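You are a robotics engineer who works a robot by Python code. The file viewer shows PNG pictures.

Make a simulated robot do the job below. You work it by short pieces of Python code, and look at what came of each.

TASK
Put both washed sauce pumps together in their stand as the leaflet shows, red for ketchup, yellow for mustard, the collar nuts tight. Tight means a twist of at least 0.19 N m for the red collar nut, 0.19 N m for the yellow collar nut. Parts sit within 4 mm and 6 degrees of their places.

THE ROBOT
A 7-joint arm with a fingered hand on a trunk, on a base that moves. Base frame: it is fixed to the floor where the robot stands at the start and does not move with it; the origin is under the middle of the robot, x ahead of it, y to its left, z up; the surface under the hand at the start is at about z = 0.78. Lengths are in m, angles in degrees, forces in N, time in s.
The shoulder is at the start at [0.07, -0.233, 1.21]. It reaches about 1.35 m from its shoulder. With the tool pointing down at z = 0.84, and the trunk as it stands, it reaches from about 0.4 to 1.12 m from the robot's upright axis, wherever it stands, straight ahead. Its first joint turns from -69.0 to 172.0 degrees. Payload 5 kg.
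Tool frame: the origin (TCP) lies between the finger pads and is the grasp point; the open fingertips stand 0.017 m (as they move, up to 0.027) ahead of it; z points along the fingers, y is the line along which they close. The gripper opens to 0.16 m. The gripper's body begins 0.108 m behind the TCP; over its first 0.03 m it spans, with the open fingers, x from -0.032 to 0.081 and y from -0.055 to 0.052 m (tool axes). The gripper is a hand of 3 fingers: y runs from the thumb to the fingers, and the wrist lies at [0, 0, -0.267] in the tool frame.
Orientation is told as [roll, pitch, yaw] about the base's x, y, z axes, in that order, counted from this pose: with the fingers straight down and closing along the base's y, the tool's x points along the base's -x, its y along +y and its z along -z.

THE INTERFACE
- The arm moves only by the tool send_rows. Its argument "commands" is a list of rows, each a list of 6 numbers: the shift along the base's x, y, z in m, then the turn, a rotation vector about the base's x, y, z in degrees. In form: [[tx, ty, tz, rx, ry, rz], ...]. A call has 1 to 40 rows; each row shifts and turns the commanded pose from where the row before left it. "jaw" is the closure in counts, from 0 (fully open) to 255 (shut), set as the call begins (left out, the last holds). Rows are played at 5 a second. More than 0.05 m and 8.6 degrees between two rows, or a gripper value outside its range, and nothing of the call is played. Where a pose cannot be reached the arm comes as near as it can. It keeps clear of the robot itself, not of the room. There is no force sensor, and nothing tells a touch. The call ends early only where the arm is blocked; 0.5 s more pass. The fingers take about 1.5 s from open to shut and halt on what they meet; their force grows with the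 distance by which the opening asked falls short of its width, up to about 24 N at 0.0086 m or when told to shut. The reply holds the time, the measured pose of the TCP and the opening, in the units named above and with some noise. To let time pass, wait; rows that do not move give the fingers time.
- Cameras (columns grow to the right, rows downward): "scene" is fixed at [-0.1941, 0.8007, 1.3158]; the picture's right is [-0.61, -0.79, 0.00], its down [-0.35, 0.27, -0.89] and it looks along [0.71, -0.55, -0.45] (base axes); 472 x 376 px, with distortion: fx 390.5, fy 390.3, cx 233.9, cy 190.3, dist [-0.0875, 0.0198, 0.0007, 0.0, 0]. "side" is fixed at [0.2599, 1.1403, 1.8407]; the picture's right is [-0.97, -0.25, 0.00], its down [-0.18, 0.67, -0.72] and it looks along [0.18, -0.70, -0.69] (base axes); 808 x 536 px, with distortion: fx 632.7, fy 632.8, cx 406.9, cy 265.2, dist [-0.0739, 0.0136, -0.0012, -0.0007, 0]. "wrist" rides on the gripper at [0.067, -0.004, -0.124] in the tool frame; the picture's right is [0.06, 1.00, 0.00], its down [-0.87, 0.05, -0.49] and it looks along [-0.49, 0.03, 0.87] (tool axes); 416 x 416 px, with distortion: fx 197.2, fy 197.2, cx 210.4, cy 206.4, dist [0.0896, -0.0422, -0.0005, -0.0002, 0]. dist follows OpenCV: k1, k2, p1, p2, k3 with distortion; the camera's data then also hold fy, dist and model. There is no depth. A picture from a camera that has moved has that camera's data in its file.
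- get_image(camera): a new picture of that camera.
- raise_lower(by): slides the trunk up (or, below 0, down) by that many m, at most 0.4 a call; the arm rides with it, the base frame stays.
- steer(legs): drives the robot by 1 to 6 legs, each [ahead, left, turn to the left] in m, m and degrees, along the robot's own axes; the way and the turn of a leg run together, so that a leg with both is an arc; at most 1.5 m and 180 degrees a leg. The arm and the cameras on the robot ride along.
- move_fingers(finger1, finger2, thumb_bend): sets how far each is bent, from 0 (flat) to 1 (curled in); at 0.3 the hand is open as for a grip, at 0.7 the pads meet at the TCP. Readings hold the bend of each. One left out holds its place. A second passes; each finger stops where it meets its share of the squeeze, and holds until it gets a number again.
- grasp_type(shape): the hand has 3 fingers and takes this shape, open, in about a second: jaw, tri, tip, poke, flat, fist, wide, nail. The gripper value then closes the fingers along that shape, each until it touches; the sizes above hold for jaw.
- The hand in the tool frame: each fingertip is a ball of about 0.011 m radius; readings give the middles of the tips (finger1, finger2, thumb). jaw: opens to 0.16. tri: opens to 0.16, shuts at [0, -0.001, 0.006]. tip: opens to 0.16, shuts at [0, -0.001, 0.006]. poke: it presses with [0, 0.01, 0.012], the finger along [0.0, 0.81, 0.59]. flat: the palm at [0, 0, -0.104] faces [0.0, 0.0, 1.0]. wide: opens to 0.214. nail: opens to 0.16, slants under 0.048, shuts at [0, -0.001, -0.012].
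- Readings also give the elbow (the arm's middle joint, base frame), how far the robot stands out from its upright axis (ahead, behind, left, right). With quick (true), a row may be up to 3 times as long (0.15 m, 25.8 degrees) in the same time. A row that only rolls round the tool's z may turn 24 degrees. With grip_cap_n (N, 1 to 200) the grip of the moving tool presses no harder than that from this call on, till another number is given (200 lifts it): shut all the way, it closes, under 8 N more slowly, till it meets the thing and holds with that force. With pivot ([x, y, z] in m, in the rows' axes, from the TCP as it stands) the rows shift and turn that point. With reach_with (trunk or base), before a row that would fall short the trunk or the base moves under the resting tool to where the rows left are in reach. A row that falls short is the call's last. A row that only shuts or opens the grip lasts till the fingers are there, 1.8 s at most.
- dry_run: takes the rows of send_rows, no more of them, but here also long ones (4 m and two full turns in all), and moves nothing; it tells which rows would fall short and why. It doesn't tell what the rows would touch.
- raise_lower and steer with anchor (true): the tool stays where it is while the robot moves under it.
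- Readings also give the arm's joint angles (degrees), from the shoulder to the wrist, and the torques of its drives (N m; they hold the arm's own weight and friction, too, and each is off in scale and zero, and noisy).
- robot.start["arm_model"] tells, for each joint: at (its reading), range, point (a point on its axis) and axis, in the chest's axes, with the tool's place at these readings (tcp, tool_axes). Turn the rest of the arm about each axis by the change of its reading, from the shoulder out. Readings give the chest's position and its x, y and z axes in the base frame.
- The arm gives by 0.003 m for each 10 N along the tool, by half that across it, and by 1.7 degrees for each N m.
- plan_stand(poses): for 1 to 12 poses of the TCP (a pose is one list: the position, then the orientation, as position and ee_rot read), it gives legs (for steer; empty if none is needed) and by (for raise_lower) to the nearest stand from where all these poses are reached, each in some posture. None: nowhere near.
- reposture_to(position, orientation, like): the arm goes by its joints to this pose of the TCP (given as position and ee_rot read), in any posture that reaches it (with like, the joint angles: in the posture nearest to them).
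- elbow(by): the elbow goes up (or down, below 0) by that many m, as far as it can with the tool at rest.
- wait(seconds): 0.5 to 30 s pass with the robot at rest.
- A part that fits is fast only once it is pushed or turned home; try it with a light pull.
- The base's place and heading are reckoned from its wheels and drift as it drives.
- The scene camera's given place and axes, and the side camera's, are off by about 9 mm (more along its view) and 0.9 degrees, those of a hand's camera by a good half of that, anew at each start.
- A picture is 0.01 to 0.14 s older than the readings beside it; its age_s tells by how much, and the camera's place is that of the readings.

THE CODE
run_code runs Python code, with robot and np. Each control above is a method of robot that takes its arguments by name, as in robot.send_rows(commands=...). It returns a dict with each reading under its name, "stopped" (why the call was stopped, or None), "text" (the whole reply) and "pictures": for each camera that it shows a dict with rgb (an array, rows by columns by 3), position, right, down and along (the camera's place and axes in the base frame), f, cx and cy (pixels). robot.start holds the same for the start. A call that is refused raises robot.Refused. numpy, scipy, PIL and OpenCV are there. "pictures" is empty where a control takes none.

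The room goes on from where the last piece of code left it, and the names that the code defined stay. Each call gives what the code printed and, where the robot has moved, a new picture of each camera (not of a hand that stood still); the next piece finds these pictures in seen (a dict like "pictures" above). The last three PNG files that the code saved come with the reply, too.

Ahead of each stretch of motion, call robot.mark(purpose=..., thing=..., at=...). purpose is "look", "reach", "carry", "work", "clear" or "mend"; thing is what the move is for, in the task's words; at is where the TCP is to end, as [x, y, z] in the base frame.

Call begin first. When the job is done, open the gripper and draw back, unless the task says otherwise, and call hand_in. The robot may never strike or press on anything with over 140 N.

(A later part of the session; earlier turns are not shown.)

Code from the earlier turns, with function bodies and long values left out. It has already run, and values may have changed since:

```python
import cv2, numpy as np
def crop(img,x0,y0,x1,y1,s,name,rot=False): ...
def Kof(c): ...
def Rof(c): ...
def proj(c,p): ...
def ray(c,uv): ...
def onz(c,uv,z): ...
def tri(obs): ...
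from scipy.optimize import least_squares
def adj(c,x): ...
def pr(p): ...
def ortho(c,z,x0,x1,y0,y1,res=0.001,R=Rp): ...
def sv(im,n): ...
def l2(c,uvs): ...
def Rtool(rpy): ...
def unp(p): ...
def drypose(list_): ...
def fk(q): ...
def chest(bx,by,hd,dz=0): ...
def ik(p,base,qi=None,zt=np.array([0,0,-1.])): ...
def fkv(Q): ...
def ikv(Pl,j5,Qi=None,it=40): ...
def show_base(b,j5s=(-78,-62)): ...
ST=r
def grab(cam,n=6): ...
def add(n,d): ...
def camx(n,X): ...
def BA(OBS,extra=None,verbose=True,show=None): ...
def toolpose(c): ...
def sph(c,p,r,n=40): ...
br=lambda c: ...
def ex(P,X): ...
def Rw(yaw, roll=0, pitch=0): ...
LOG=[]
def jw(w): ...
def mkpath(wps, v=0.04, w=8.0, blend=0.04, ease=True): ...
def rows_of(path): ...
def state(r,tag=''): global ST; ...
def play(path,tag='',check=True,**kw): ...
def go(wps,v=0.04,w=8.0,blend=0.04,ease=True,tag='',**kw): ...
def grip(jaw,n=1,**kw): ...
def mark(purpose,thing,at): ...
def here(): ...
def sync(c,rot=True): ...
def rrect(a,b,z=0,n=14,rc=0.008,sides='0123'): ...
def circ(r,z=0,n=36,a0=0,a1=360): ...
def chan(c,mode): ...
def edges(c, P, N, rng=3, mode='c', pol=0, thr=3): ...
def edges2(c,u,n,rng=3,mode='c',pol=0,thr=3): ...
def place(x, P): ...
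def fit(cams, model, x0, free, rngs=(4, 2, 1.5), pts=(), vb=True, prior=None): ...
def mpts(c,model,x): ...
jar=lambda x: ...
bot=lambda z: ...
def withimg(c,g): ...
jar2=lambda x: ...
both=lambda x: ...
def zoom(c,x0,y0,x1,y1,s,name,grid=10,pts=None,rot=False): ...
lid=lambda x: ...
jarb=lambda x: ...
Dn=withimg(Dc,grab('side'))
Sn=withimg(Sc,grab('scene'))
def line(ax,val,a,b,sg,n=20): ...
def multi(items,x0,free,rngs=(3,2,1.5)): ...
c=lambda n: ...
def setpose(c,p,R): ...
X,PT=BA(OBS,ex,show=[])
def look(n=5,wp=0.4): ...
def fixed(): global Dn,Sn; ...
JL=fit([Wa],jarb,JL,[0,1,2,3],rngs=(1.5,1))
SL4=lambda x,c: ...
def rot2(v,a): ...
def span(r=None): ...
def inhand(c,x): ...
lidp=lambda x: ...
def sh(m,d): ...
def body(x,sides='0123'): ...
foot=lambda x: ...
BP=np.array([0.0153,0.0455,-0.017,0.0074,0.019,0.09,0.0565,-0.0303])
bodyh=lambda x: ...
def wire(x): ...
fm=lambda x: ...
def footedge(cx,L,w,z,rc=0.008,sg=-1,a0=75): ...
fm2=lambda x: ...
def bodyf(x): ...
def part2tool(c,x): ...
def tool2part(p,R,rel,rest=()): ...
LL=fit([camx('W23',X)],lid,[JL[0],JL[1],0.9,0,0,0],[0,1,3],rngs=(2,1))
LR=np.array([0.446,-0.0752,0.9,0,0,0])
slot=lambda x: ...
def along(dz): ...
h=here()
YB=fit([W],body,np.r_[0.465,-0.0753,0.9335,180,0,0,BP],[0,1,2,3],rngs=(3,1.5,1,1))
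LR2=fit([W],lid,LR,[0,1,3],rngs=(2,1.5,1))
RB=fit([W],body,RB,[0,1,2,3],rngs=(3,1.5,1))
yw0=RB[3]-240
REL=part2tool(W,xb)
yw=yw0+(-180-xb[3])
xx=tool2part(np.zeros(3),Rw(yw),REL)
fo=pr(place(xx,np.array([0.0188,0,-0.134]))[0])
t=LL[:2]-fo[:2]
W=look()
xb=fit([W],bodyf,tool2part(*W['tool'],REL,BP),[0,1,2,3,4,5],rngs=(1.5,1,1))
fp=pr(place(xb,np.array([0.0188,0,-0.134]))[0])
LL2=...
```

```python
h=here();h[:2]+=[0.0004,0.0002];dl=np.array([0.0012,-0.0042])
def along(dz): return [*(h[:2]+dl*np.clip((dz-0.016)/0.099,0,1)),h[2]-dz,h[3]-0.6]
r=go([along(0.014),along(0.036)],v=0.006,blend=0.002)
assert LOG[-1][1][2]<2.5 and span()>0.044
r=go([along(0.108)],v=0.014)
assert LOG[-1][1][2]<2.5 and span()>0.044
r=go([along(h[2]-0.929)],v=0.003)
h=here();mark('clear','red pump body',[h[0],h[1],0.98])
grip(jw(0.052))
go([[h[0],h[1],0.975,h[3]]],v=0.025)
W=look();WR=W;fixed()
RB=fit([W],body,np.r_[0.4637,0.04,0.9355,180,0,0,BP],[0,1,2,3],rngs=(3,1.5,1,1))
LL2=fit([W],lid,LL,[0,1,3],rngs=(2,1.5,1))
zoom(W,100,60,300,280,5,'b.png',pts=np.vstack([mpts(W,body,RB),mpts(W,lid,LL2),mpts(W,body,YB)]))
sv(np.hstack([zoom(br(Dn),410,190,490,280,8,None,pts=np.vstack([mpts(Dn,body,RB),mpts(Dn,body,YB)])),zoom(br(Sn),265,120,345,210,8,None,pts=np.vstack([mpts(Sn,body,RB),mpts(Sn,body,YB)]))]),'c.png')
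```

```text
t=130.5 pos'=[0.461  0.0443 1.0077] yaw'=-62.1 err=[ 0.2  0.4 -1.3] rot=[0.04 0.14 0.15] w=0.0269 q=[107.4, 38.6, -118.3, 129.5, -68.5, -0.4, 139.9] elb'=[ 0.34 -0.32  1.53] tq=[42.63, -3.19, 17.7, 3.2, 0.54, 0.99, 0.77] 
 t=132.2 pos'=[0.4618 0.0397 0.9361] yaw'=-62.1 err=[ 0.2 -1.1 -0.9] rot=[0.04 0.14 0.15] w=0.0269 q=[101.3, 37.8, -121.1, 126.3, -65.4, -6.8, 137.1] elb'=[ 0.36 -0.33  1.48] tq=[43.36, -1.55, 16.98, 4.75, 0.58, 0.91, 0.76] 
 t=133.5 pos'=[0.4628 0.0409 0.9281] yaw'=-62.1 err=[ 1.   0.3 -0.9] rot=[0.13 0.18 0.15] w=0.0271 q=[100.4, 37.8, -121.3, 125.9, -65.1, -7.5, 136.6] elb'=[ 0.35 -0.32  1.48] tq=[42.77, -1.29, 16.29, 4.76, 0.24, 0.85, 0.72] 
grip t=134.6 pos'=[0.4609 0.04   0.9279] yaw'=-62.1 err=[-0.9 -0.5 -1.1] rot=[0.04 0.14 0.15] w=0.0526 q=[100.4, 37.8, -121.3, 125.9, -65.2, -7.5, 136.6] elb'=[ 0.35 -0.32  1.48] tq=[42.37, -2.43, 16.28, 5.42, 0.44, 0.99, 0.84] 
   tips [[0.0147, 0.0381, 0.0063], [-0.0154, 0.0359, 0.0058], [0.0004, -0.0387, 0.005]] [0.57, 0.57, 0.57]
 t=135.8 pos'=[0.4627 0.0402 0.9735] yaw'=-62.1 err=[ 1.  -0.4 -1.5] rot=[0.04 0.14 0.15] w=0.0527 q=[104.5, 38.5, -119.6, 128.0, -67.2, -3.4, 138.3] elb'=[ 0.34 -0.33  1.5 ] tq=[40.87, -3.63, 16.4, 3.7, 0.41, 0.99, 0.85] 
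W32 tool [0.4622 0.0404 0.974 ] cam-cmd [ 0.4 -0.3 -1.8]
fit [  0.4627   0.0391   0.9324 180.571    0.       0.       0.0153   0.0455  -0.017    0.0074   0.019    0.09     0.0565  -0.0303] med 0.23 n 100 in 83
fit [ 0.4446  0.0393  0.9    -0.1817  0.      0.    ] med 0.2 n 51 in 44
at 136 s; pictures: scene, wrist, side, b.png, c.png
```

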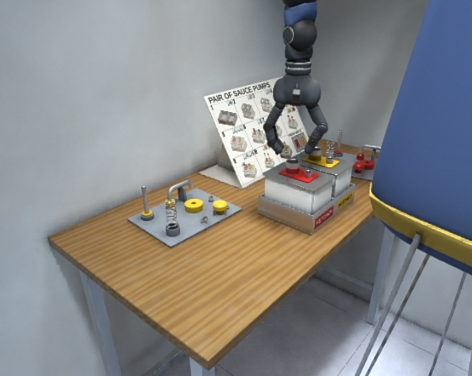

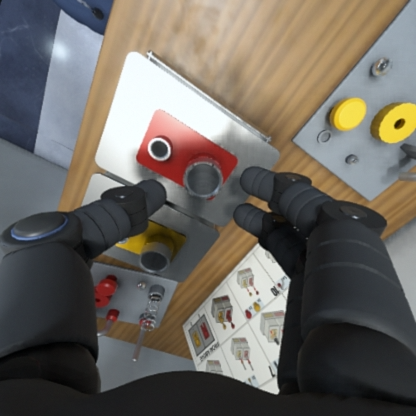

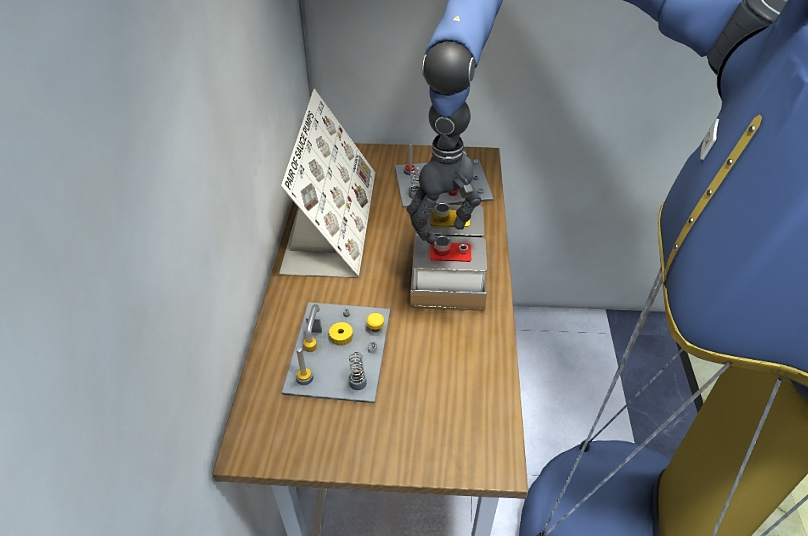

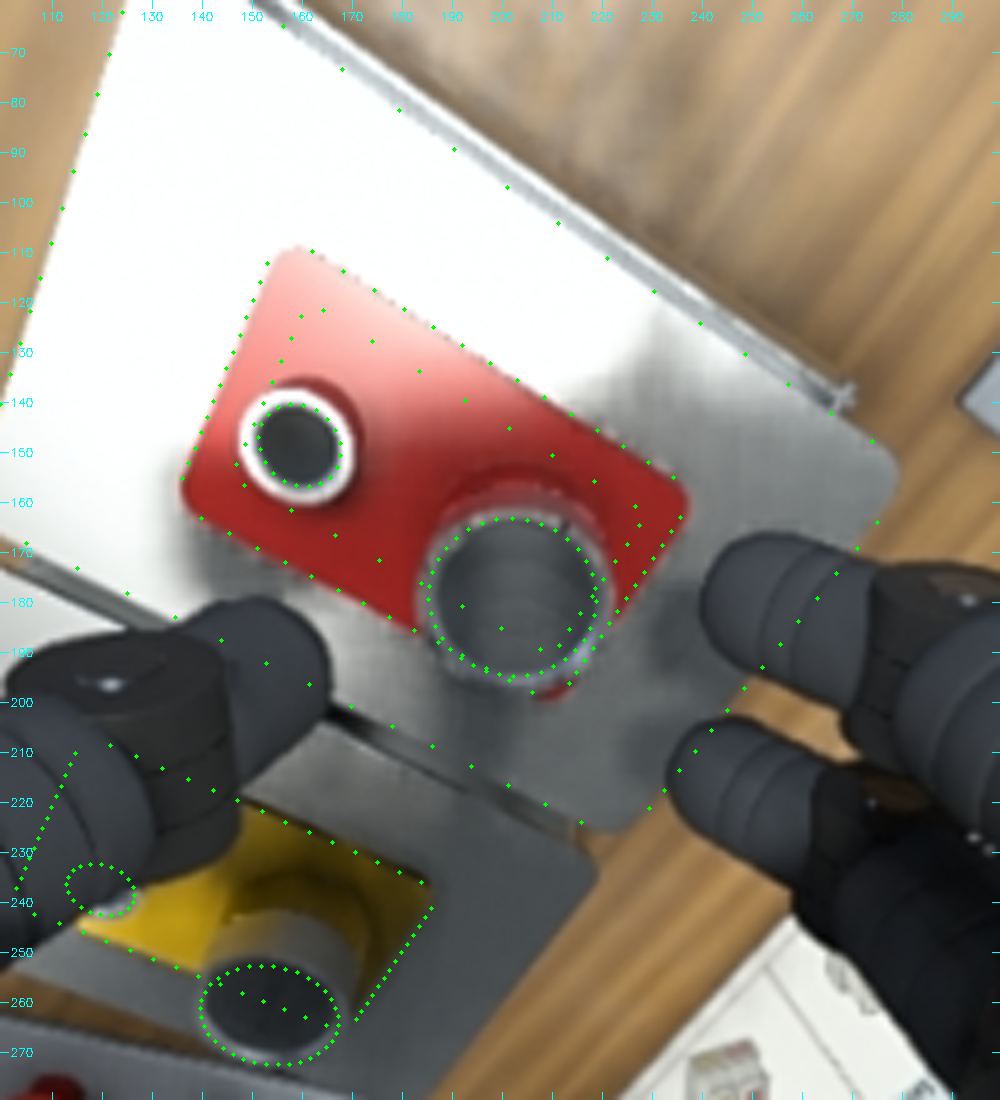

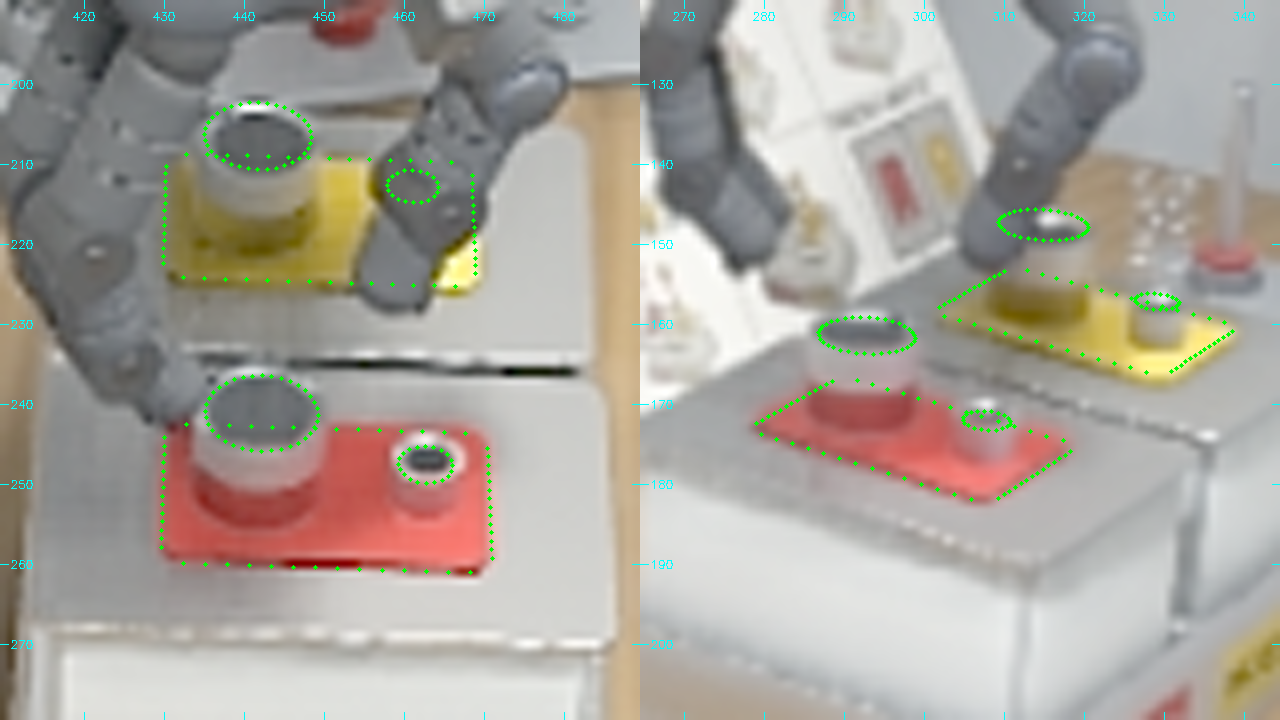

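```python
c=lambda n:camx(n,X)
YB=fit([c('W28'),c('W32'),Dn,Sn],body,YB,[0,1,2,3],rngs=(1.5,1,1))
RB=fit([c('W32'),Dn,Sn],body,RB,[0,1,2,3],rngs=(1.5,1,1))
def tiles(p,names,half=0.02,S=260,fn=None,extra=None):
    out=[]
    for n in names:
        cc=c(n) if isinstance(n,str) else n
        u=proj(cc,p)[0];d=np.linalg.norm(p-cc['position']);hp=int(max(8,half*cc['f']/d*1.25))
        x0=int(np.clip(round(u[0])-hp,0,cc['rgb'].shape[1]-2*hp));y0=int(np.clip(round(u[1])-hp,0,cc['rgb'].shape[0]-2*hp))
        z=zoom(fn(cc) if fn else cc,x0,y0,x0+2*hp,y0+2*hp,S/(2*hp),None,pts=extra(cc) if extra else None)
        z=cv2.resize(z,(S,S));cv2.putText(z,n if isinstance(n,str) else '',(S-45,S-12),0,0.45,(255,0,255),1);out.append(z)
    return np.hstack(out)
BL={'ybl':(PT['ybl'],0.008),'ybs':(PT['ybs'],0.005),'rbl':(PT['rbl'],0.008),'rq':(PT['rq'],0.005)}
VW={'ybl':['W24','W25','W15','W32','W23'],'ybs':['W24','W25','W32','W23','W17'],'rbl':['W29','W30','W0','W28','D'],'rq':['W29','W30','W28','D','S']}
for k in BL: print(k,pr(BL[k][0]))
sv(np.vstack([tiles(BL[k][0],VW[k],0.014,extra=lambda cc:sph(cc,*BL[k],12)) for k in BL]),'a.png')
```

```text
fit [  0.4652  -0.0762   0.9343 181.1096   0.       0.       0.0153   0.0455  -0.017    0.0074   0.019    0.09     0.0565  -0.0303] med 0.28 n 295 in 266
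fit [  0.4627   0.0392   0.9328 180.4699   0.       0.       0.0153   0.0455  -0.017    0.0074   0.019    0.09     0.0565  -0.0303] med 0.37 n 301 in 273
ybl [0.6018 0.2298 0.7981]
ybs [0.6689 0.1357 0.7986]
rbl [ 0.4987 -0.296   0.8025]
rq [ 0.368  -0.4707  0.7937]
at 136 s; pictures: a.png
```

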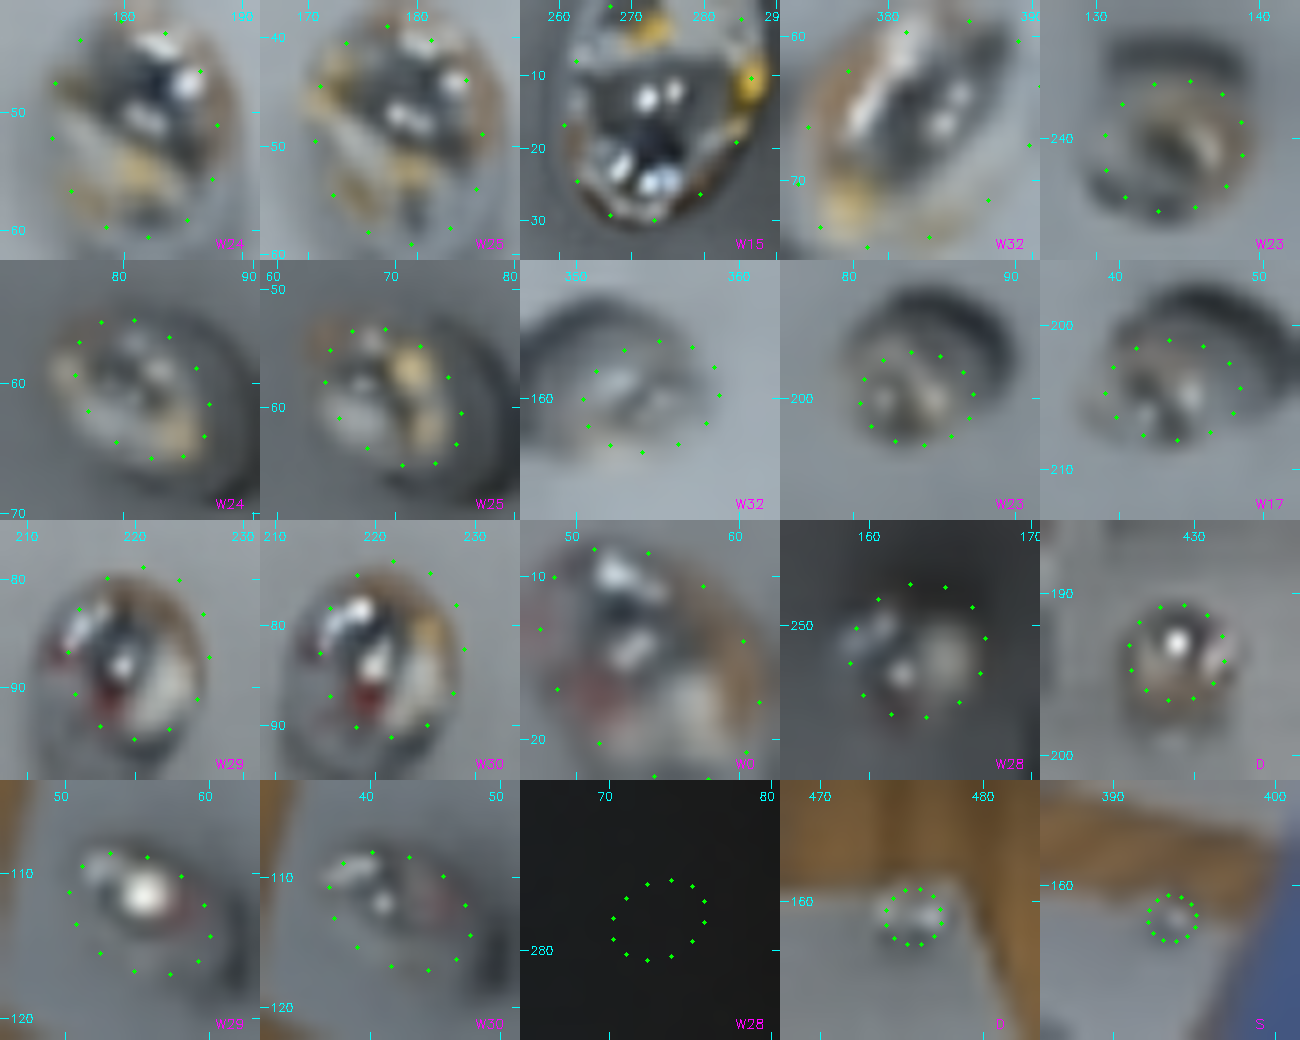

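```python
mark('reach','large ball of the yellow pump',[0.6015,0.2295,0.806])
r=robot.grasp_type(shape='tip');print(r['grip_width'],r['fingertips'],r['bend'])
go([[0.50,0.10,0.985,-60],[0.60,0.225,0.93,-60],[0.6015,0.2295,0.85,-60]],jaw=jw(0.034),blend=0.04);print(ST['fingertips'],ST['bend'])
W=look(8)
zoom(W,100,80,320,280,5,'a.png')
fixed()
sv(np.hstack([zoom(br(Dn),330,260,420,370,7,None),zoom(br(Sn),160,130,250,240,7,None)]),'b.png')
```

```text
0.1599 [[0.015, 0.0902, 0.0067], [-0.014, 0.0892, 0.0069], [0.0, -0.0906, 0.0061]] [0.3, 0.31, 0.32]
 t=139.2 pos'=[0.6026 0.2305 0.8509] yaw'=-60.0 err=[1.1 1.  0.9] rot=[ 0.07  0.27 -0.2 ] w=0.0344 q=[93.1, 13.6, -118.6, 100.8, -62.1, -2.1, 136.6] elb'=[ 0.48 -0.12  1.42] tq=[50.51, 1.23, 17.39, 3.64, 0.61, 0.92, 0.74] 
[[0.0148, 0.0239, 0.007], [-0.0145, 0.024, 0.0056], [-0.001, -0.0284, 0.0032]] [0.63, 0.63, 0.61]
W33 tool [0.6018 0.2303 0.8508] cam-cmd [-0.1  1.6  1.7]
at 139 s; pictures: scene, wrist, side, a.png, b.png
```

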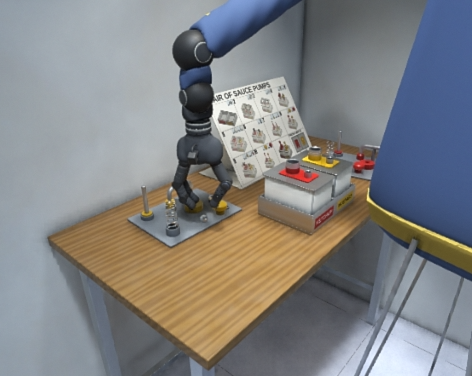

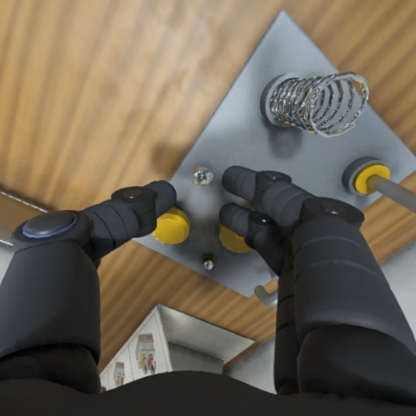

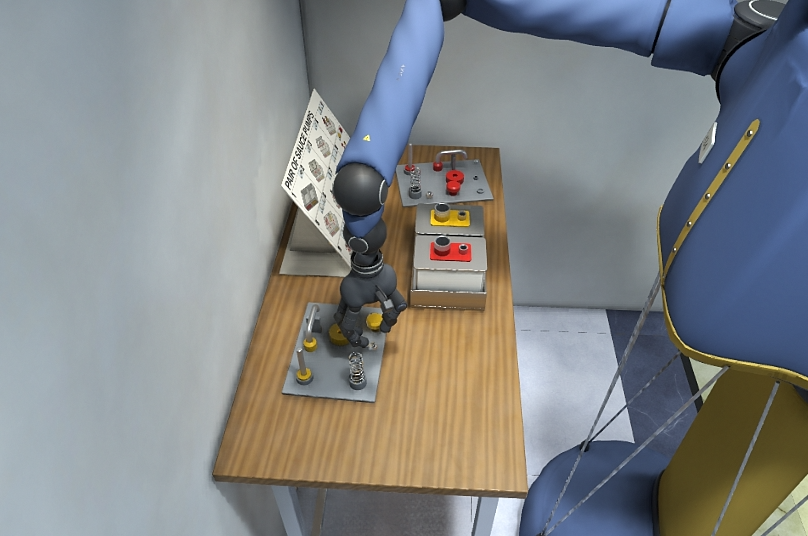

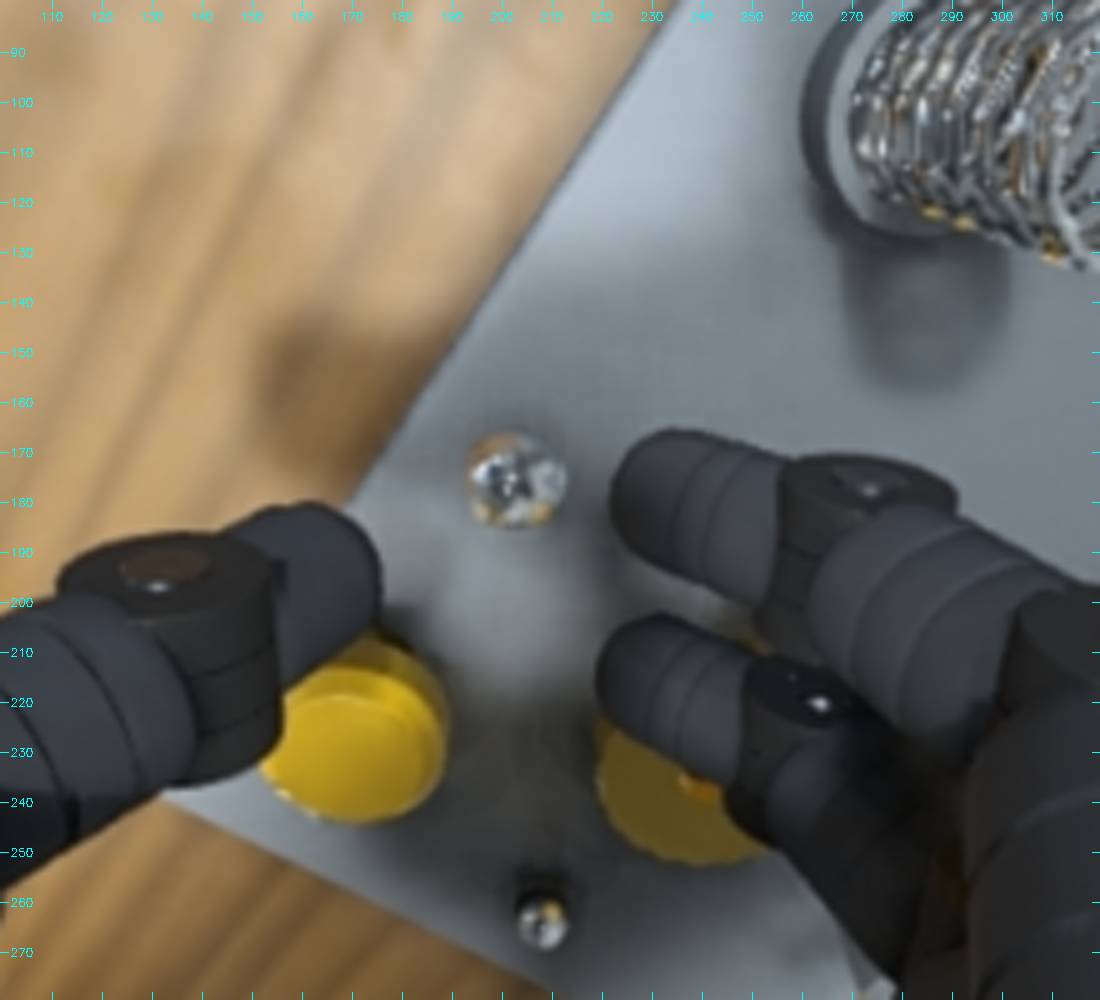

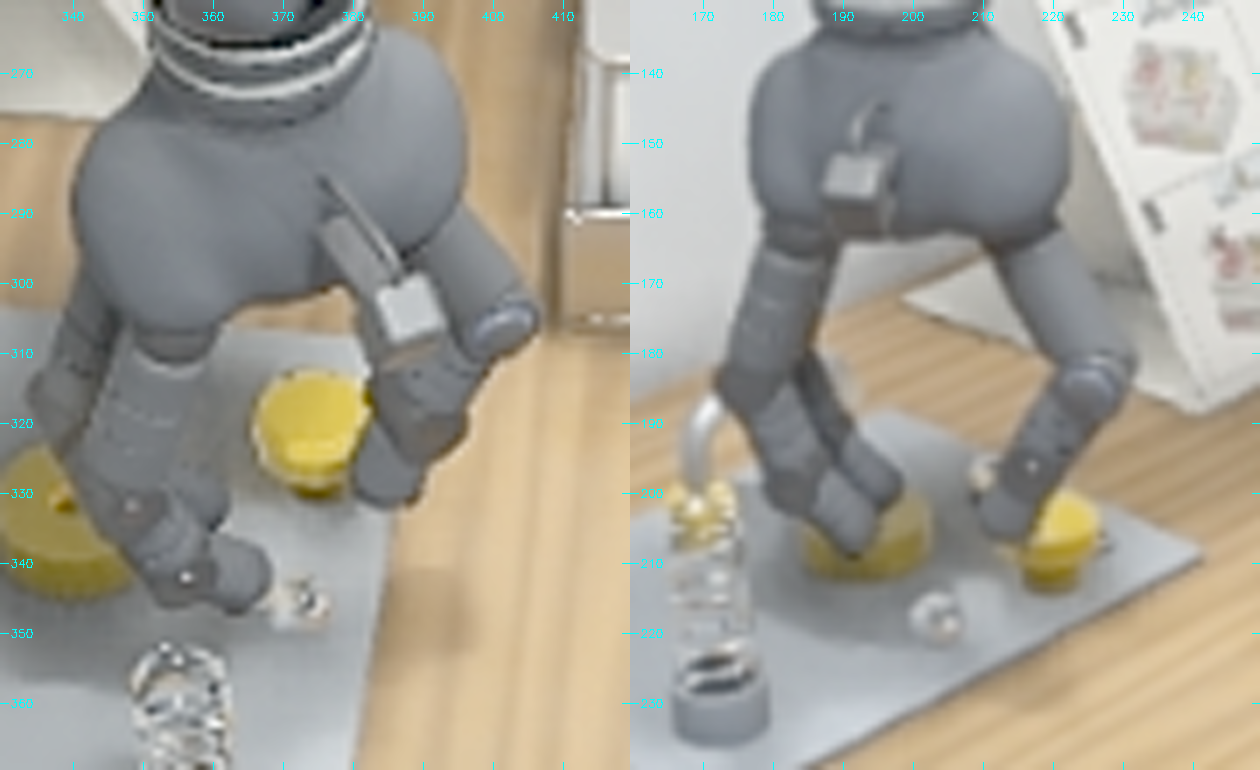

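```python
def fitball(cams,p0,r0,rngs=(2,1.5,1),fixr=False,fixz=False,n=24):
    x=np.r_[p0,r0]
    for rng in rngs:
        E=[]
        for cc in cams:
            u=sph(cc,x[:3],x[3],n);nn=u-u.mean(0);nn/=np.linalg.norm(nn,axis=1,keepdims=True)
            E.append(edges2(cc,u,nn,rng,'c',0,2.0))
        def res(y):
            return np.concatenate([((sph(cc,y[:3],y[3],n)-e)*nn).sum(1)[ok] for cc,(e,nn,ok) in zip(cams,E)]+[[(y[3]-r0)*(1e5 if fixr else 0),(y[2]-p0[2])*(1e5 if fixz else 0)]])
        s=least_squares(res,x,loss='cauchy',f_scale=0.5,x_scale=0.001);x=s.x
    print('ball',pr(x[:3]),round(x[3],4),'med',np.median(np.abs(s.fun)).round(2),len(s.fun));return x
p,e=tri([(W,(202.8,175.8)),(c('W15'),(274,12)),(c('W24'),(181.2,49.5)),(c('W25'),(179.3,47)),(c('W23'),(134.3,240.3))]);print(pr(p),e)
bl=fitball([W,c('W15'),c('W24'),c('W25'),c('W23'),c('W10')],p,0.009)
p,e=tri([(W,(208.3,264.7)),(c('W24'),(80.3,60)),(c('W25'),(69.8,59)),(c('W23'),(84,200)),(c('W17'),(43.3,205))]);print(pr(p),e)
bs=fitball([W,c('W24'),c('W25'),c('W23'),c('W17')],p,0.0057)
sv(np.vstack([tiles(b[:3],v,0.014,extra=lambda cc:sph(cc,b[:3],b[3],16)) for b,v in((bl,['W33','W15','W24','W25','W23']),(bs,['W33','W24','W25','W23','W17']))]),'a.png')
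print(pr(onz(W,[(202.8,175.8)],bl[2])))
```

```text
[0.6013 0.2294 0.7996] [array([-1. , -0.8]), array([0.4, 2. ]), array([-0.5,  1.3]), array([-1.2,  1.3]), array([0.5, 0.5])]
ball [0.6027 0.2304 0.7993] 0.0089 med 0.27 94
[0.6688 0.1354 0.8001] [array([-0.5, -1.2]), array([0.2, 0.1]), array([-1. , -0.3]), array([-0.5,  0.3]), array([-0.3, -0.1])]
ball [0.6696 0.1353 0.8009] 0.0053 med 0.29 99
[[0.6026 0.2292 0.7993]]
at 139 s; pictures: a.png
```

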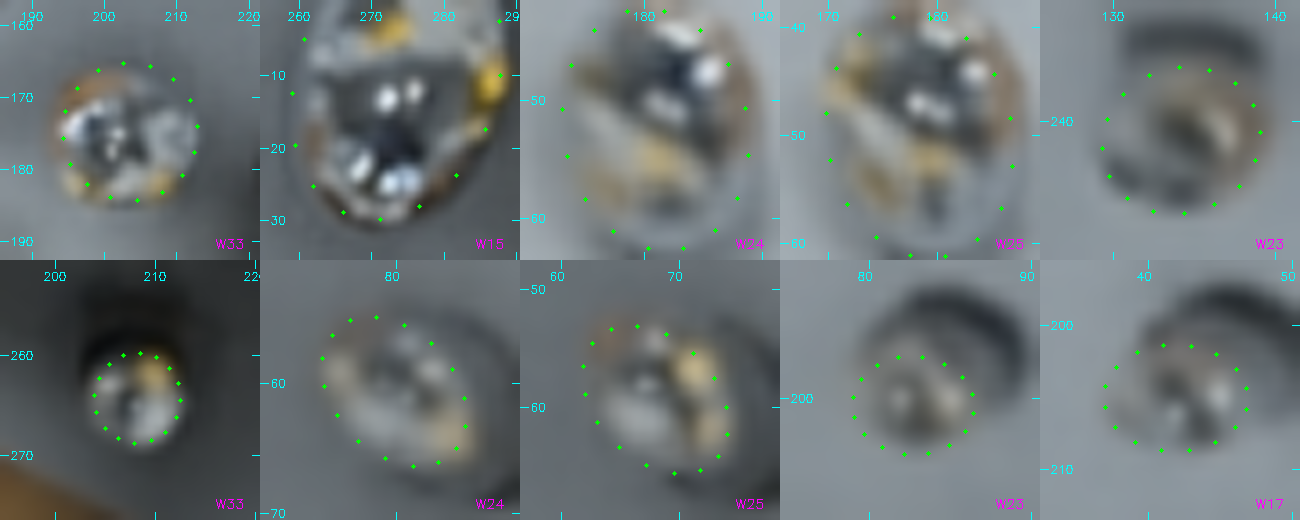

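```python
go([[0.6021,0.2289,0.8045,-60]],v=0.012)
W=look();Wb0=W
r=grip(255,grip_cap_n=6)
mark('carry','large ball of the yellow pump',[YB[0],YB[1],0.952])
go([[0.6021,0.2289,0.822,-60]],v=0.008);print(span(),ST['fingertips'])
W=look()
sv(np.hstack([zoom(br(Wb0),160,150,250,240,7,None),zoom(br(W),160,150,250,240,7,None)]),'a.png')
```

```text
t=140.8 pos'=[0.6017 0.2287 0.8071] yaw'=-60.0 err=[-0.4 -0.2  2.6] rot=[ 0.   0.  -0.3] w=0.0332 q=[90.7, 12.9, -120.6, 98.6, -59.7, -3.9, 135.2] elb'=[ 0.48 -0.12  1.39] tq=[45.86, 0.49, 14.61, 4.28, 0.48, 1.15, 0.71] 
W34 tool [0.6016 0.2286 0.8057] cam-cmd [-1.3 -0.7  1.4]
grip t=141.5 pos'=[0.6026 0.2293 0.8066] yaw'=-60.0 err=[0.5 0.4 2.1] rot=[ 0.19 -0.12 -0.2 ] w=0.0286 q=[90.7, 13.0, -120.6, 98.6, -59.6, -4.0, 135.1] elb'=[ 0.48 -0.12  1.38] tq=[45.45, 1.02, 14.24, 4.25, -0.06, 1.43, 0.78] 
   tips [[0.0152, 0.0221, 0.006], [-0.0154, 0.0228, 0.0059], [-0.0002, -0.0288, 0.0051]] [0.65, 0.65, 0.62]
 t=142.8 pos'=[0.6011 0.2291 0.822 ] yaw'=-60.0 err=[-1.   0.2  0. ] rot=[ 0.07  0.27 -0.2 ] w=0.0096 q=[91.6, 13.3, -119.8, 99.6, -60.8, -3.2, 135.7] elb'=[ 0.48 -0.12  1.4 ] tq=[50.03, 0.32, 17.41, 3.01, 0.44, 1.05, 0.73] 
0.03215 [[0.0145, 0.0065, 0.0062], [-0.0151, 0.0078, 0.0068], [0.0, -0.025, 0.0054]]
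W35 tool [0.6011 0.2289 0.8214] cam-cmd [-2.3 -0.3 -1.8]
at 143 s; pictures: scene, wrist, side, a.png
```

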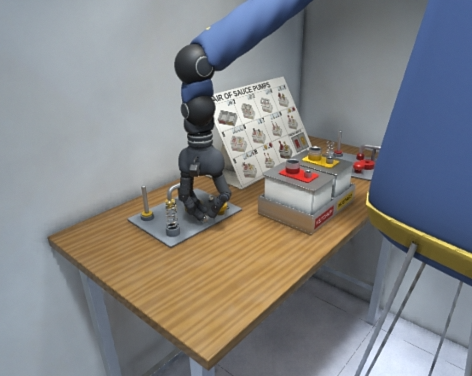

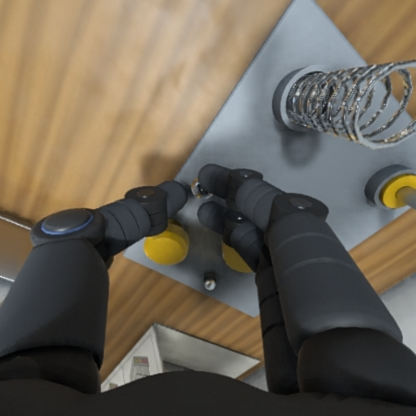

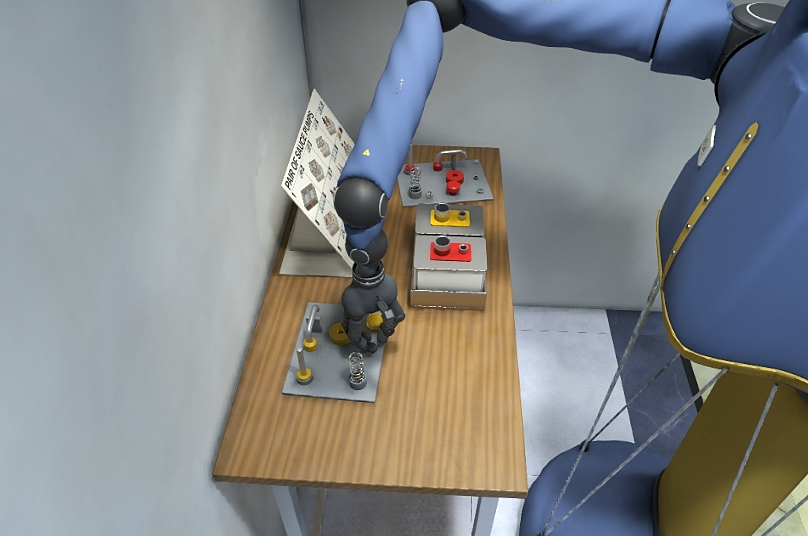

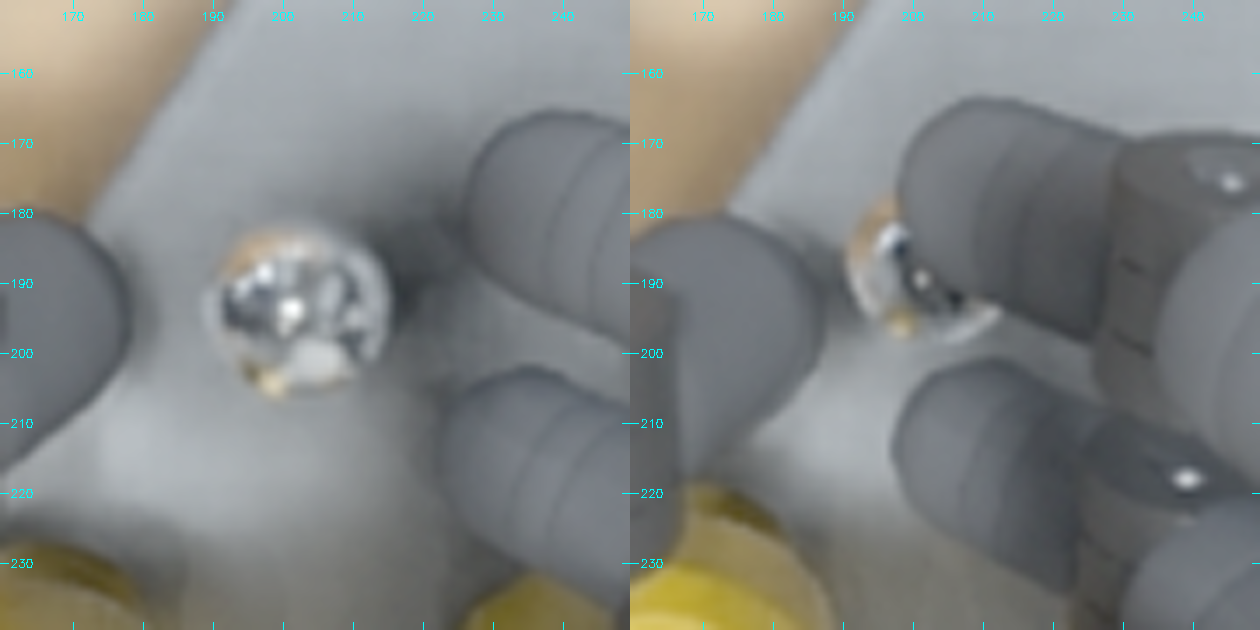

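```python
r=robot.wait(seconds=0.5);state(r);print(r['fingertips'],r['bend'])
W=look();fixed()
sv(np.hstack([zoom(br(W),160,150,250,240,7,None,pts=sph(W,unp([0.6022,0.2293,0.7995]),0.0092,16)),zoom(br(Sn),175,180,235,240,10.5,None)]),'a.png')
p,R=W['tool'];tp=np.array(r['fingertips'])@R.T+p
W33c=c('W33');p3,R3=W33c['tool'];t3=W33c['tips']@R3.T+p3
sv(np.hstack([zoom(br(W33c),130,150,290,260,6,None,pts=np.vstack([sph(W33c,t,0.011,24) for t in t3]))]),'b.png')
sv(np.hstack([zoom(br(Sn),180,185,230,235,12,None,pts=np.vstack([sph(Sn,t,0.011,14) for t in tp])),zoom(br(Dn),345,315,395,365,12,None,pts=np.vstack([sph(Dn,t,0.011,14) for t in tp]))]),'c.png')
```

```text
t=143.5 pos'=[0.6012 0.2292 0.8218] yaw'=-60.0 err=[-0.9  0.3 -0.2] rot=[ 0.07  0.27 -0.2 ] w=0.0 q=[91.5, 13.3, -119.8, 99.6, -60.8, -3.2, 135.7] elb'=[ 0.48 -0.12  1.4 ] tq=[50.51, 0.58, 17.8, 3.73, 0.52, 0.92, 0.83] 
[[0.0149, 0.0076, 0.0072], [-0.0151, 0.0069, 0.0055], [0.0001, -0.0132, 0.0053]] [0.71, 0.71, 0.69]
W36 tool [0.6011 0.2289 0.8214] cam-cmd [-2.3 -0.3 -1.9]
at 144 s; pictures: scene, wrist, side, a.png, b.png, c.png
```

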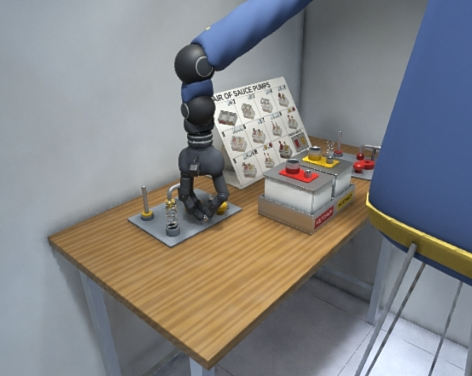

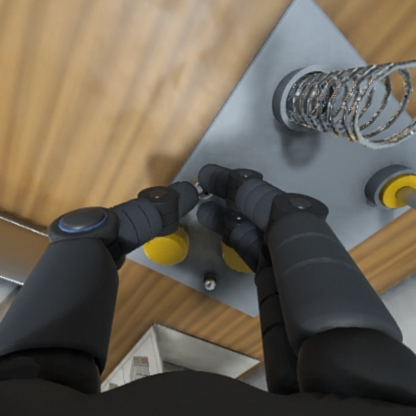

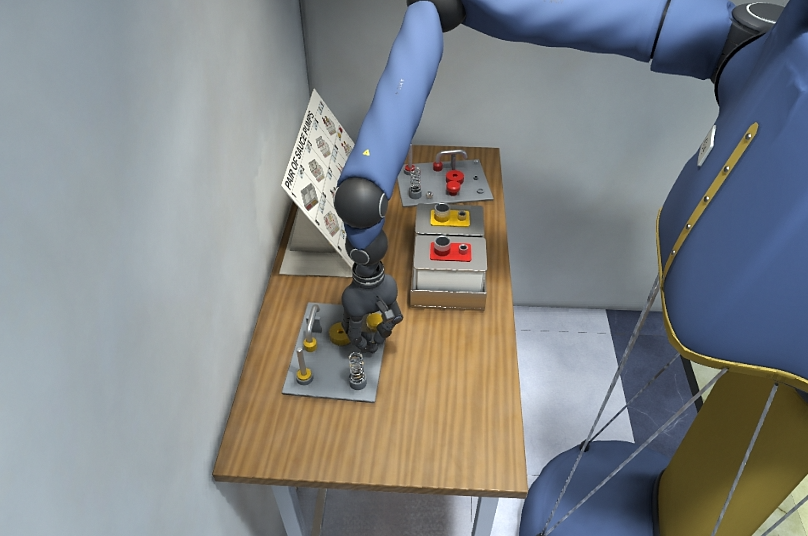

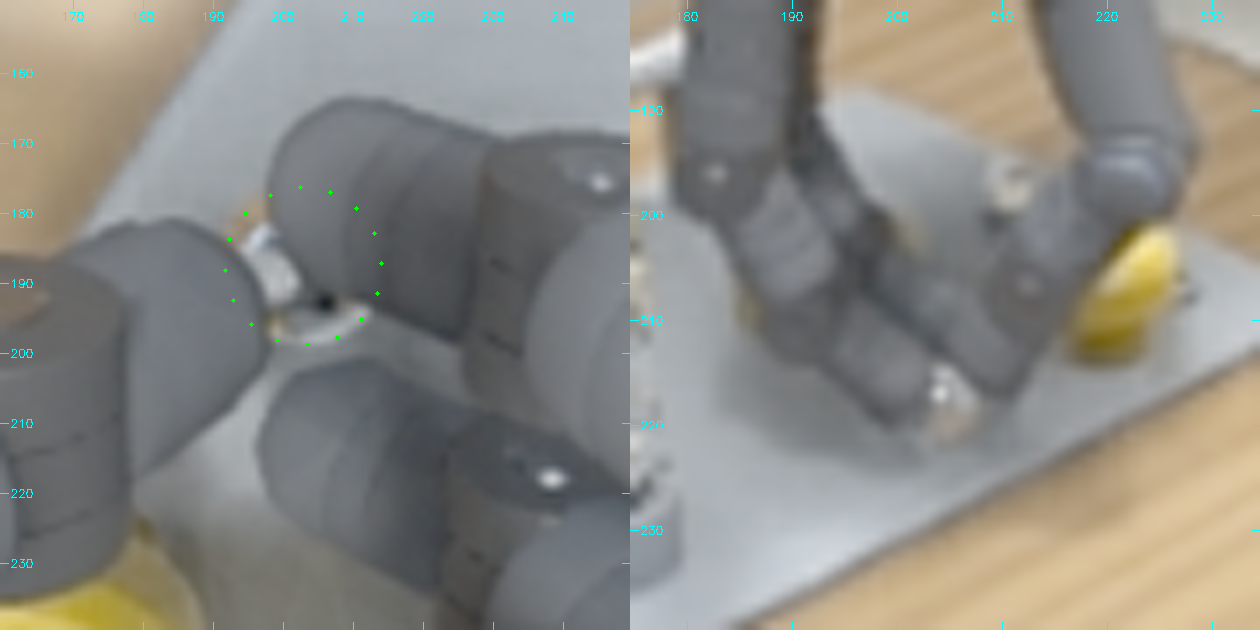

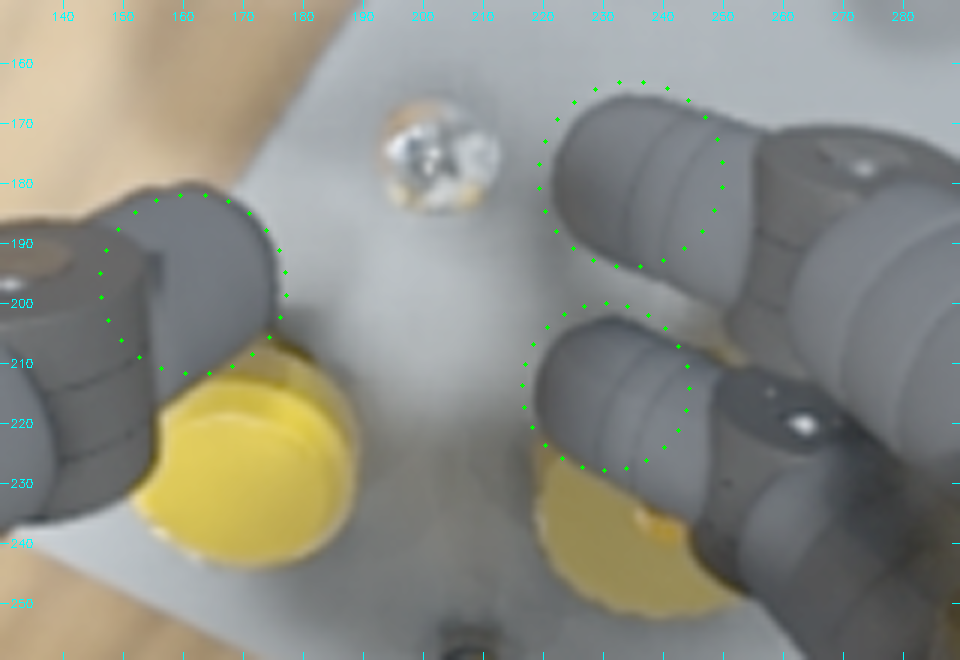

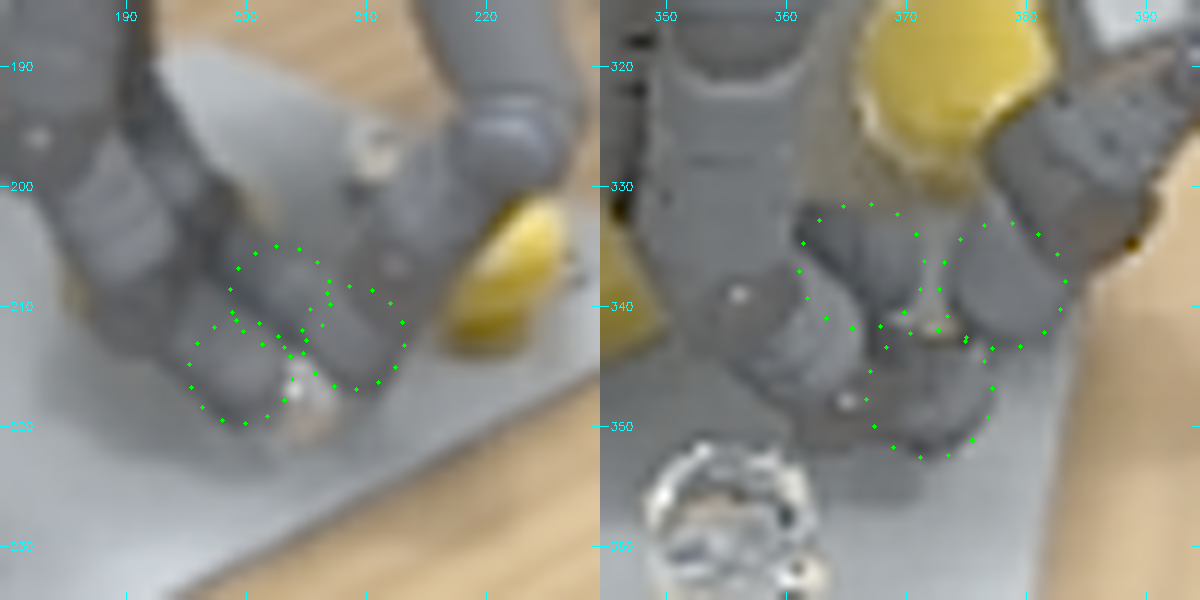

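```python
mark('mend','large ball of the yellow pump',[0.6024,0.2291,0.808])
grip(jw(0.034))
go([[0.6024,0.2291,0.8078,-60]],v=0.006)
r=grip(255,grip_cap_n=6)
for i in range(3):
    s0=span();r=robot.wait(seconds=0.5);state(r);print(r['fingertips'])
    if abs(span()-s0)<0.001: break
W=look()
zoom(br(W),160,150,250,240,9,'a.png')
```

```text
grip t=144.3 pos'=[0.6012 0.2292 0.8218] yaw'=-60.0 err=[-0.9  0.3 -0.2] rot=[ 0.07  0.27 -0.2 ] w=0.0324 q=[91.5, 13.3, -119.8, 99.6, -60.8, -3.2, 135.7] elb'=[ 0.48 -0.12  1.4 ] tq=[50.65, 0.94, 17.49, 3.88, 0.38, 0.92, 0.79] 
   tips [[0.0147, 0.0268, 0.0067], [-0.0158, 0.0276, 0.0062], [-0.0002, -0.0289, 0.0053]] [0.62, 0.62, 0.62]
 t=145.5 pos'=[0.6023 0.2294 0.8077] yaw'=-60.0 err=[-0.1  0.3 -0.1] rot=[ 0.07  0.27 -0.2 ] w=0.0324 q=[90.5, 13.0, -120.1, 98.5, -60.3, -3.8, 135.0] elb'=[ 0.49 -0.12  1.39] tq=[51.18, 0.11, 17.53, 4.12, 0.52, 0.9, 0.8] 
grip t=147.0 pos'=[0.6021 0.2294 0.808 ] yaw'=-60.0 err=[-0.3  0.3  0.2] rot=[ 0.07  0.27 -0.2 ] w=0.0065 q=[90.5, 13.0, -120.1, 98.6, -60.3, -3.8, 135.1] elb'=[ 0.49 -0.12  1.39] tq=[50.79, 0.67, 17.56, 4.23, 0.56, 0.87, 0.81] 
   tips [[0.015, 0.0142, 0.0076], [-0.0153, 0.0141, 0.0063], [-0.0001, -0.0165, 0.005]] [0.68, 0.68, 0.68]
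 t=147.5 pos'=[0.6022 0.2295 0.8082] yaw'=-60.0 err=[-0.2  0.4  0.4] rot=[ 0.07  0.27 -0.2 ] w=0.0057 q=[90.5, 13.0, -120.1, 98.6, -60.3, -3.8, 135.0] elb'=[ 0.49 -0.12  1.39] tq=[50.21, 0.7, 17.38, 3.35, 0.58, 0.85, 0.77] 
[[0.015, 0.0142, 0.0076], [-0.0153, 0.0141, 0.0063], [-0.0001, -0.0165, 0.005]]
W37 tool [0.6024 0.2292 0.8077] cam-cmd [ 0.3  0.1 -0.6]
at 148 s; pictures: scene, wrist, side, a.png
```

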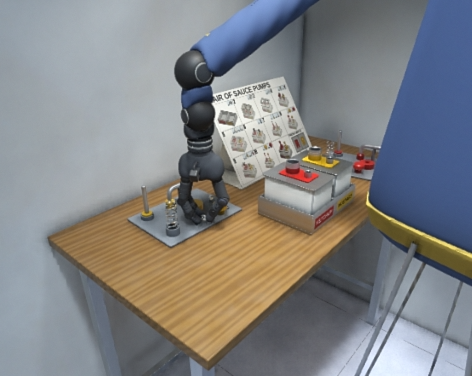

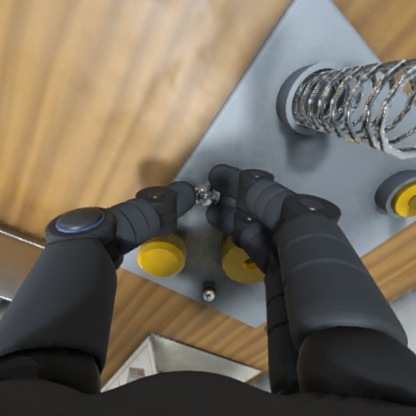

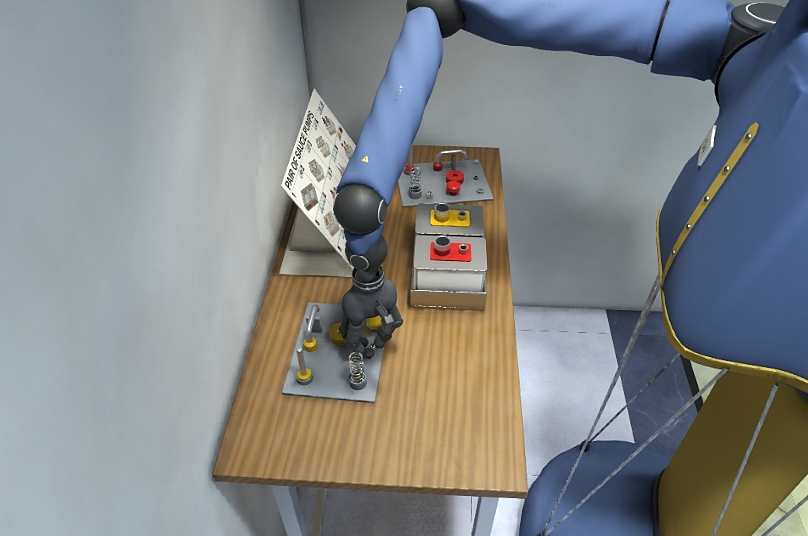

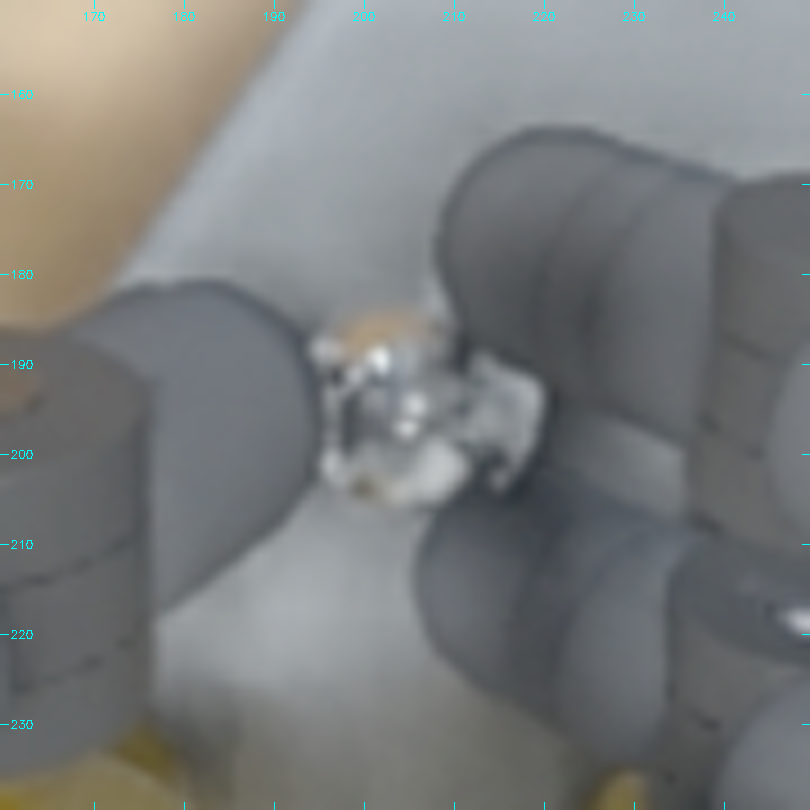

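```python
def tool_pt(c,uv,zt):
    p,R=c['tool'];o=R.T@(c['position']-p);d=R.T@ray(c,uv)[0];return o+d*(zt-o[2])/d[2]
bt=tool_pt(W,(207,195),0.0082);print(bt)
def patchdiff(a,b,box=(195,185,220,207)):
    x0,y0,x1,y1=box;return np.abs(a['rgb'][y0:y1,x0:x1].astype(float)-b['rgb'][y0:y1,x0:x1]).mean()
mark('carry','large ball of the yellow pump',[YB[0],YB[1],0.958])
s0=span()
go([[0.6024,0.2291,0.83,-60]],v=0.008);print(span(),ST['fingertips'])
assert span()>0.026
t=YB[:2]-pr(Rw(-60)@bt)[:2]
go([[0.595,0.215,0.95,-60],[0.53,0.06,0.985,-60],[*t,0.985,-60],[*t,0.972,-60]],v=0.03,blend=0.04);print(span(),ST['fingertips'])
W=look()
zoom(br(W),120,110,280,250,7,'a.png',pts=mpts(W,body,YB))
```

```text
[0.0000198  0.00467485 0.0082    ]
 t=148.8 pos'=[0.6036 0.229  0.8294] yaw'=-60.0 err=[ 1.2 -0.1 -0.6] rot=[ 0.07  0.27 -0.2 ] w=0.0051 q=[92.5, 13.3, -119.7, 100.0, -60.9, -2.5, 136.0] elb'=[ 0.48 -0.12  1.4 ] tq=[50.8, 0.75, 17.66, 3.16, 0.37, 1.02, 0.8] 
0.028450000000000003 [[0.015, 0.0142, 0.0076], [-0.0149, 0.0131, 0.0058], [0.0003, -0.0148, 0.0051]]
 t=152.7 pos'=[ 0.4595 -0.0778  0.9716] yaw'=-60.0 err=[-1.7  0.8 -0.4] rot=[ 0.07  0.27 -0.2 ] w=0.005 q=[107.9, 50.6, -124.3, 125.8, -67.3, -2.4, 121.9] elb'=[ 0.24 -0.4   1.51] tq=[38.37, -6.46, 16.3, 3.53, 0.38, 0.92, 0.78] 
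0.028450000000000003 [[0.015, 0.0142, 0.0076], [-0.0149, 0.0131, 0.0058], [0.0003, -0.0148, 0.0051]]
W38 tool [ 0.4604 -0.0782  0.972 ] cam-cmd [-1.   0.5  0.3]
at 153 s; pictures: scene, wrist, side, a.png
```

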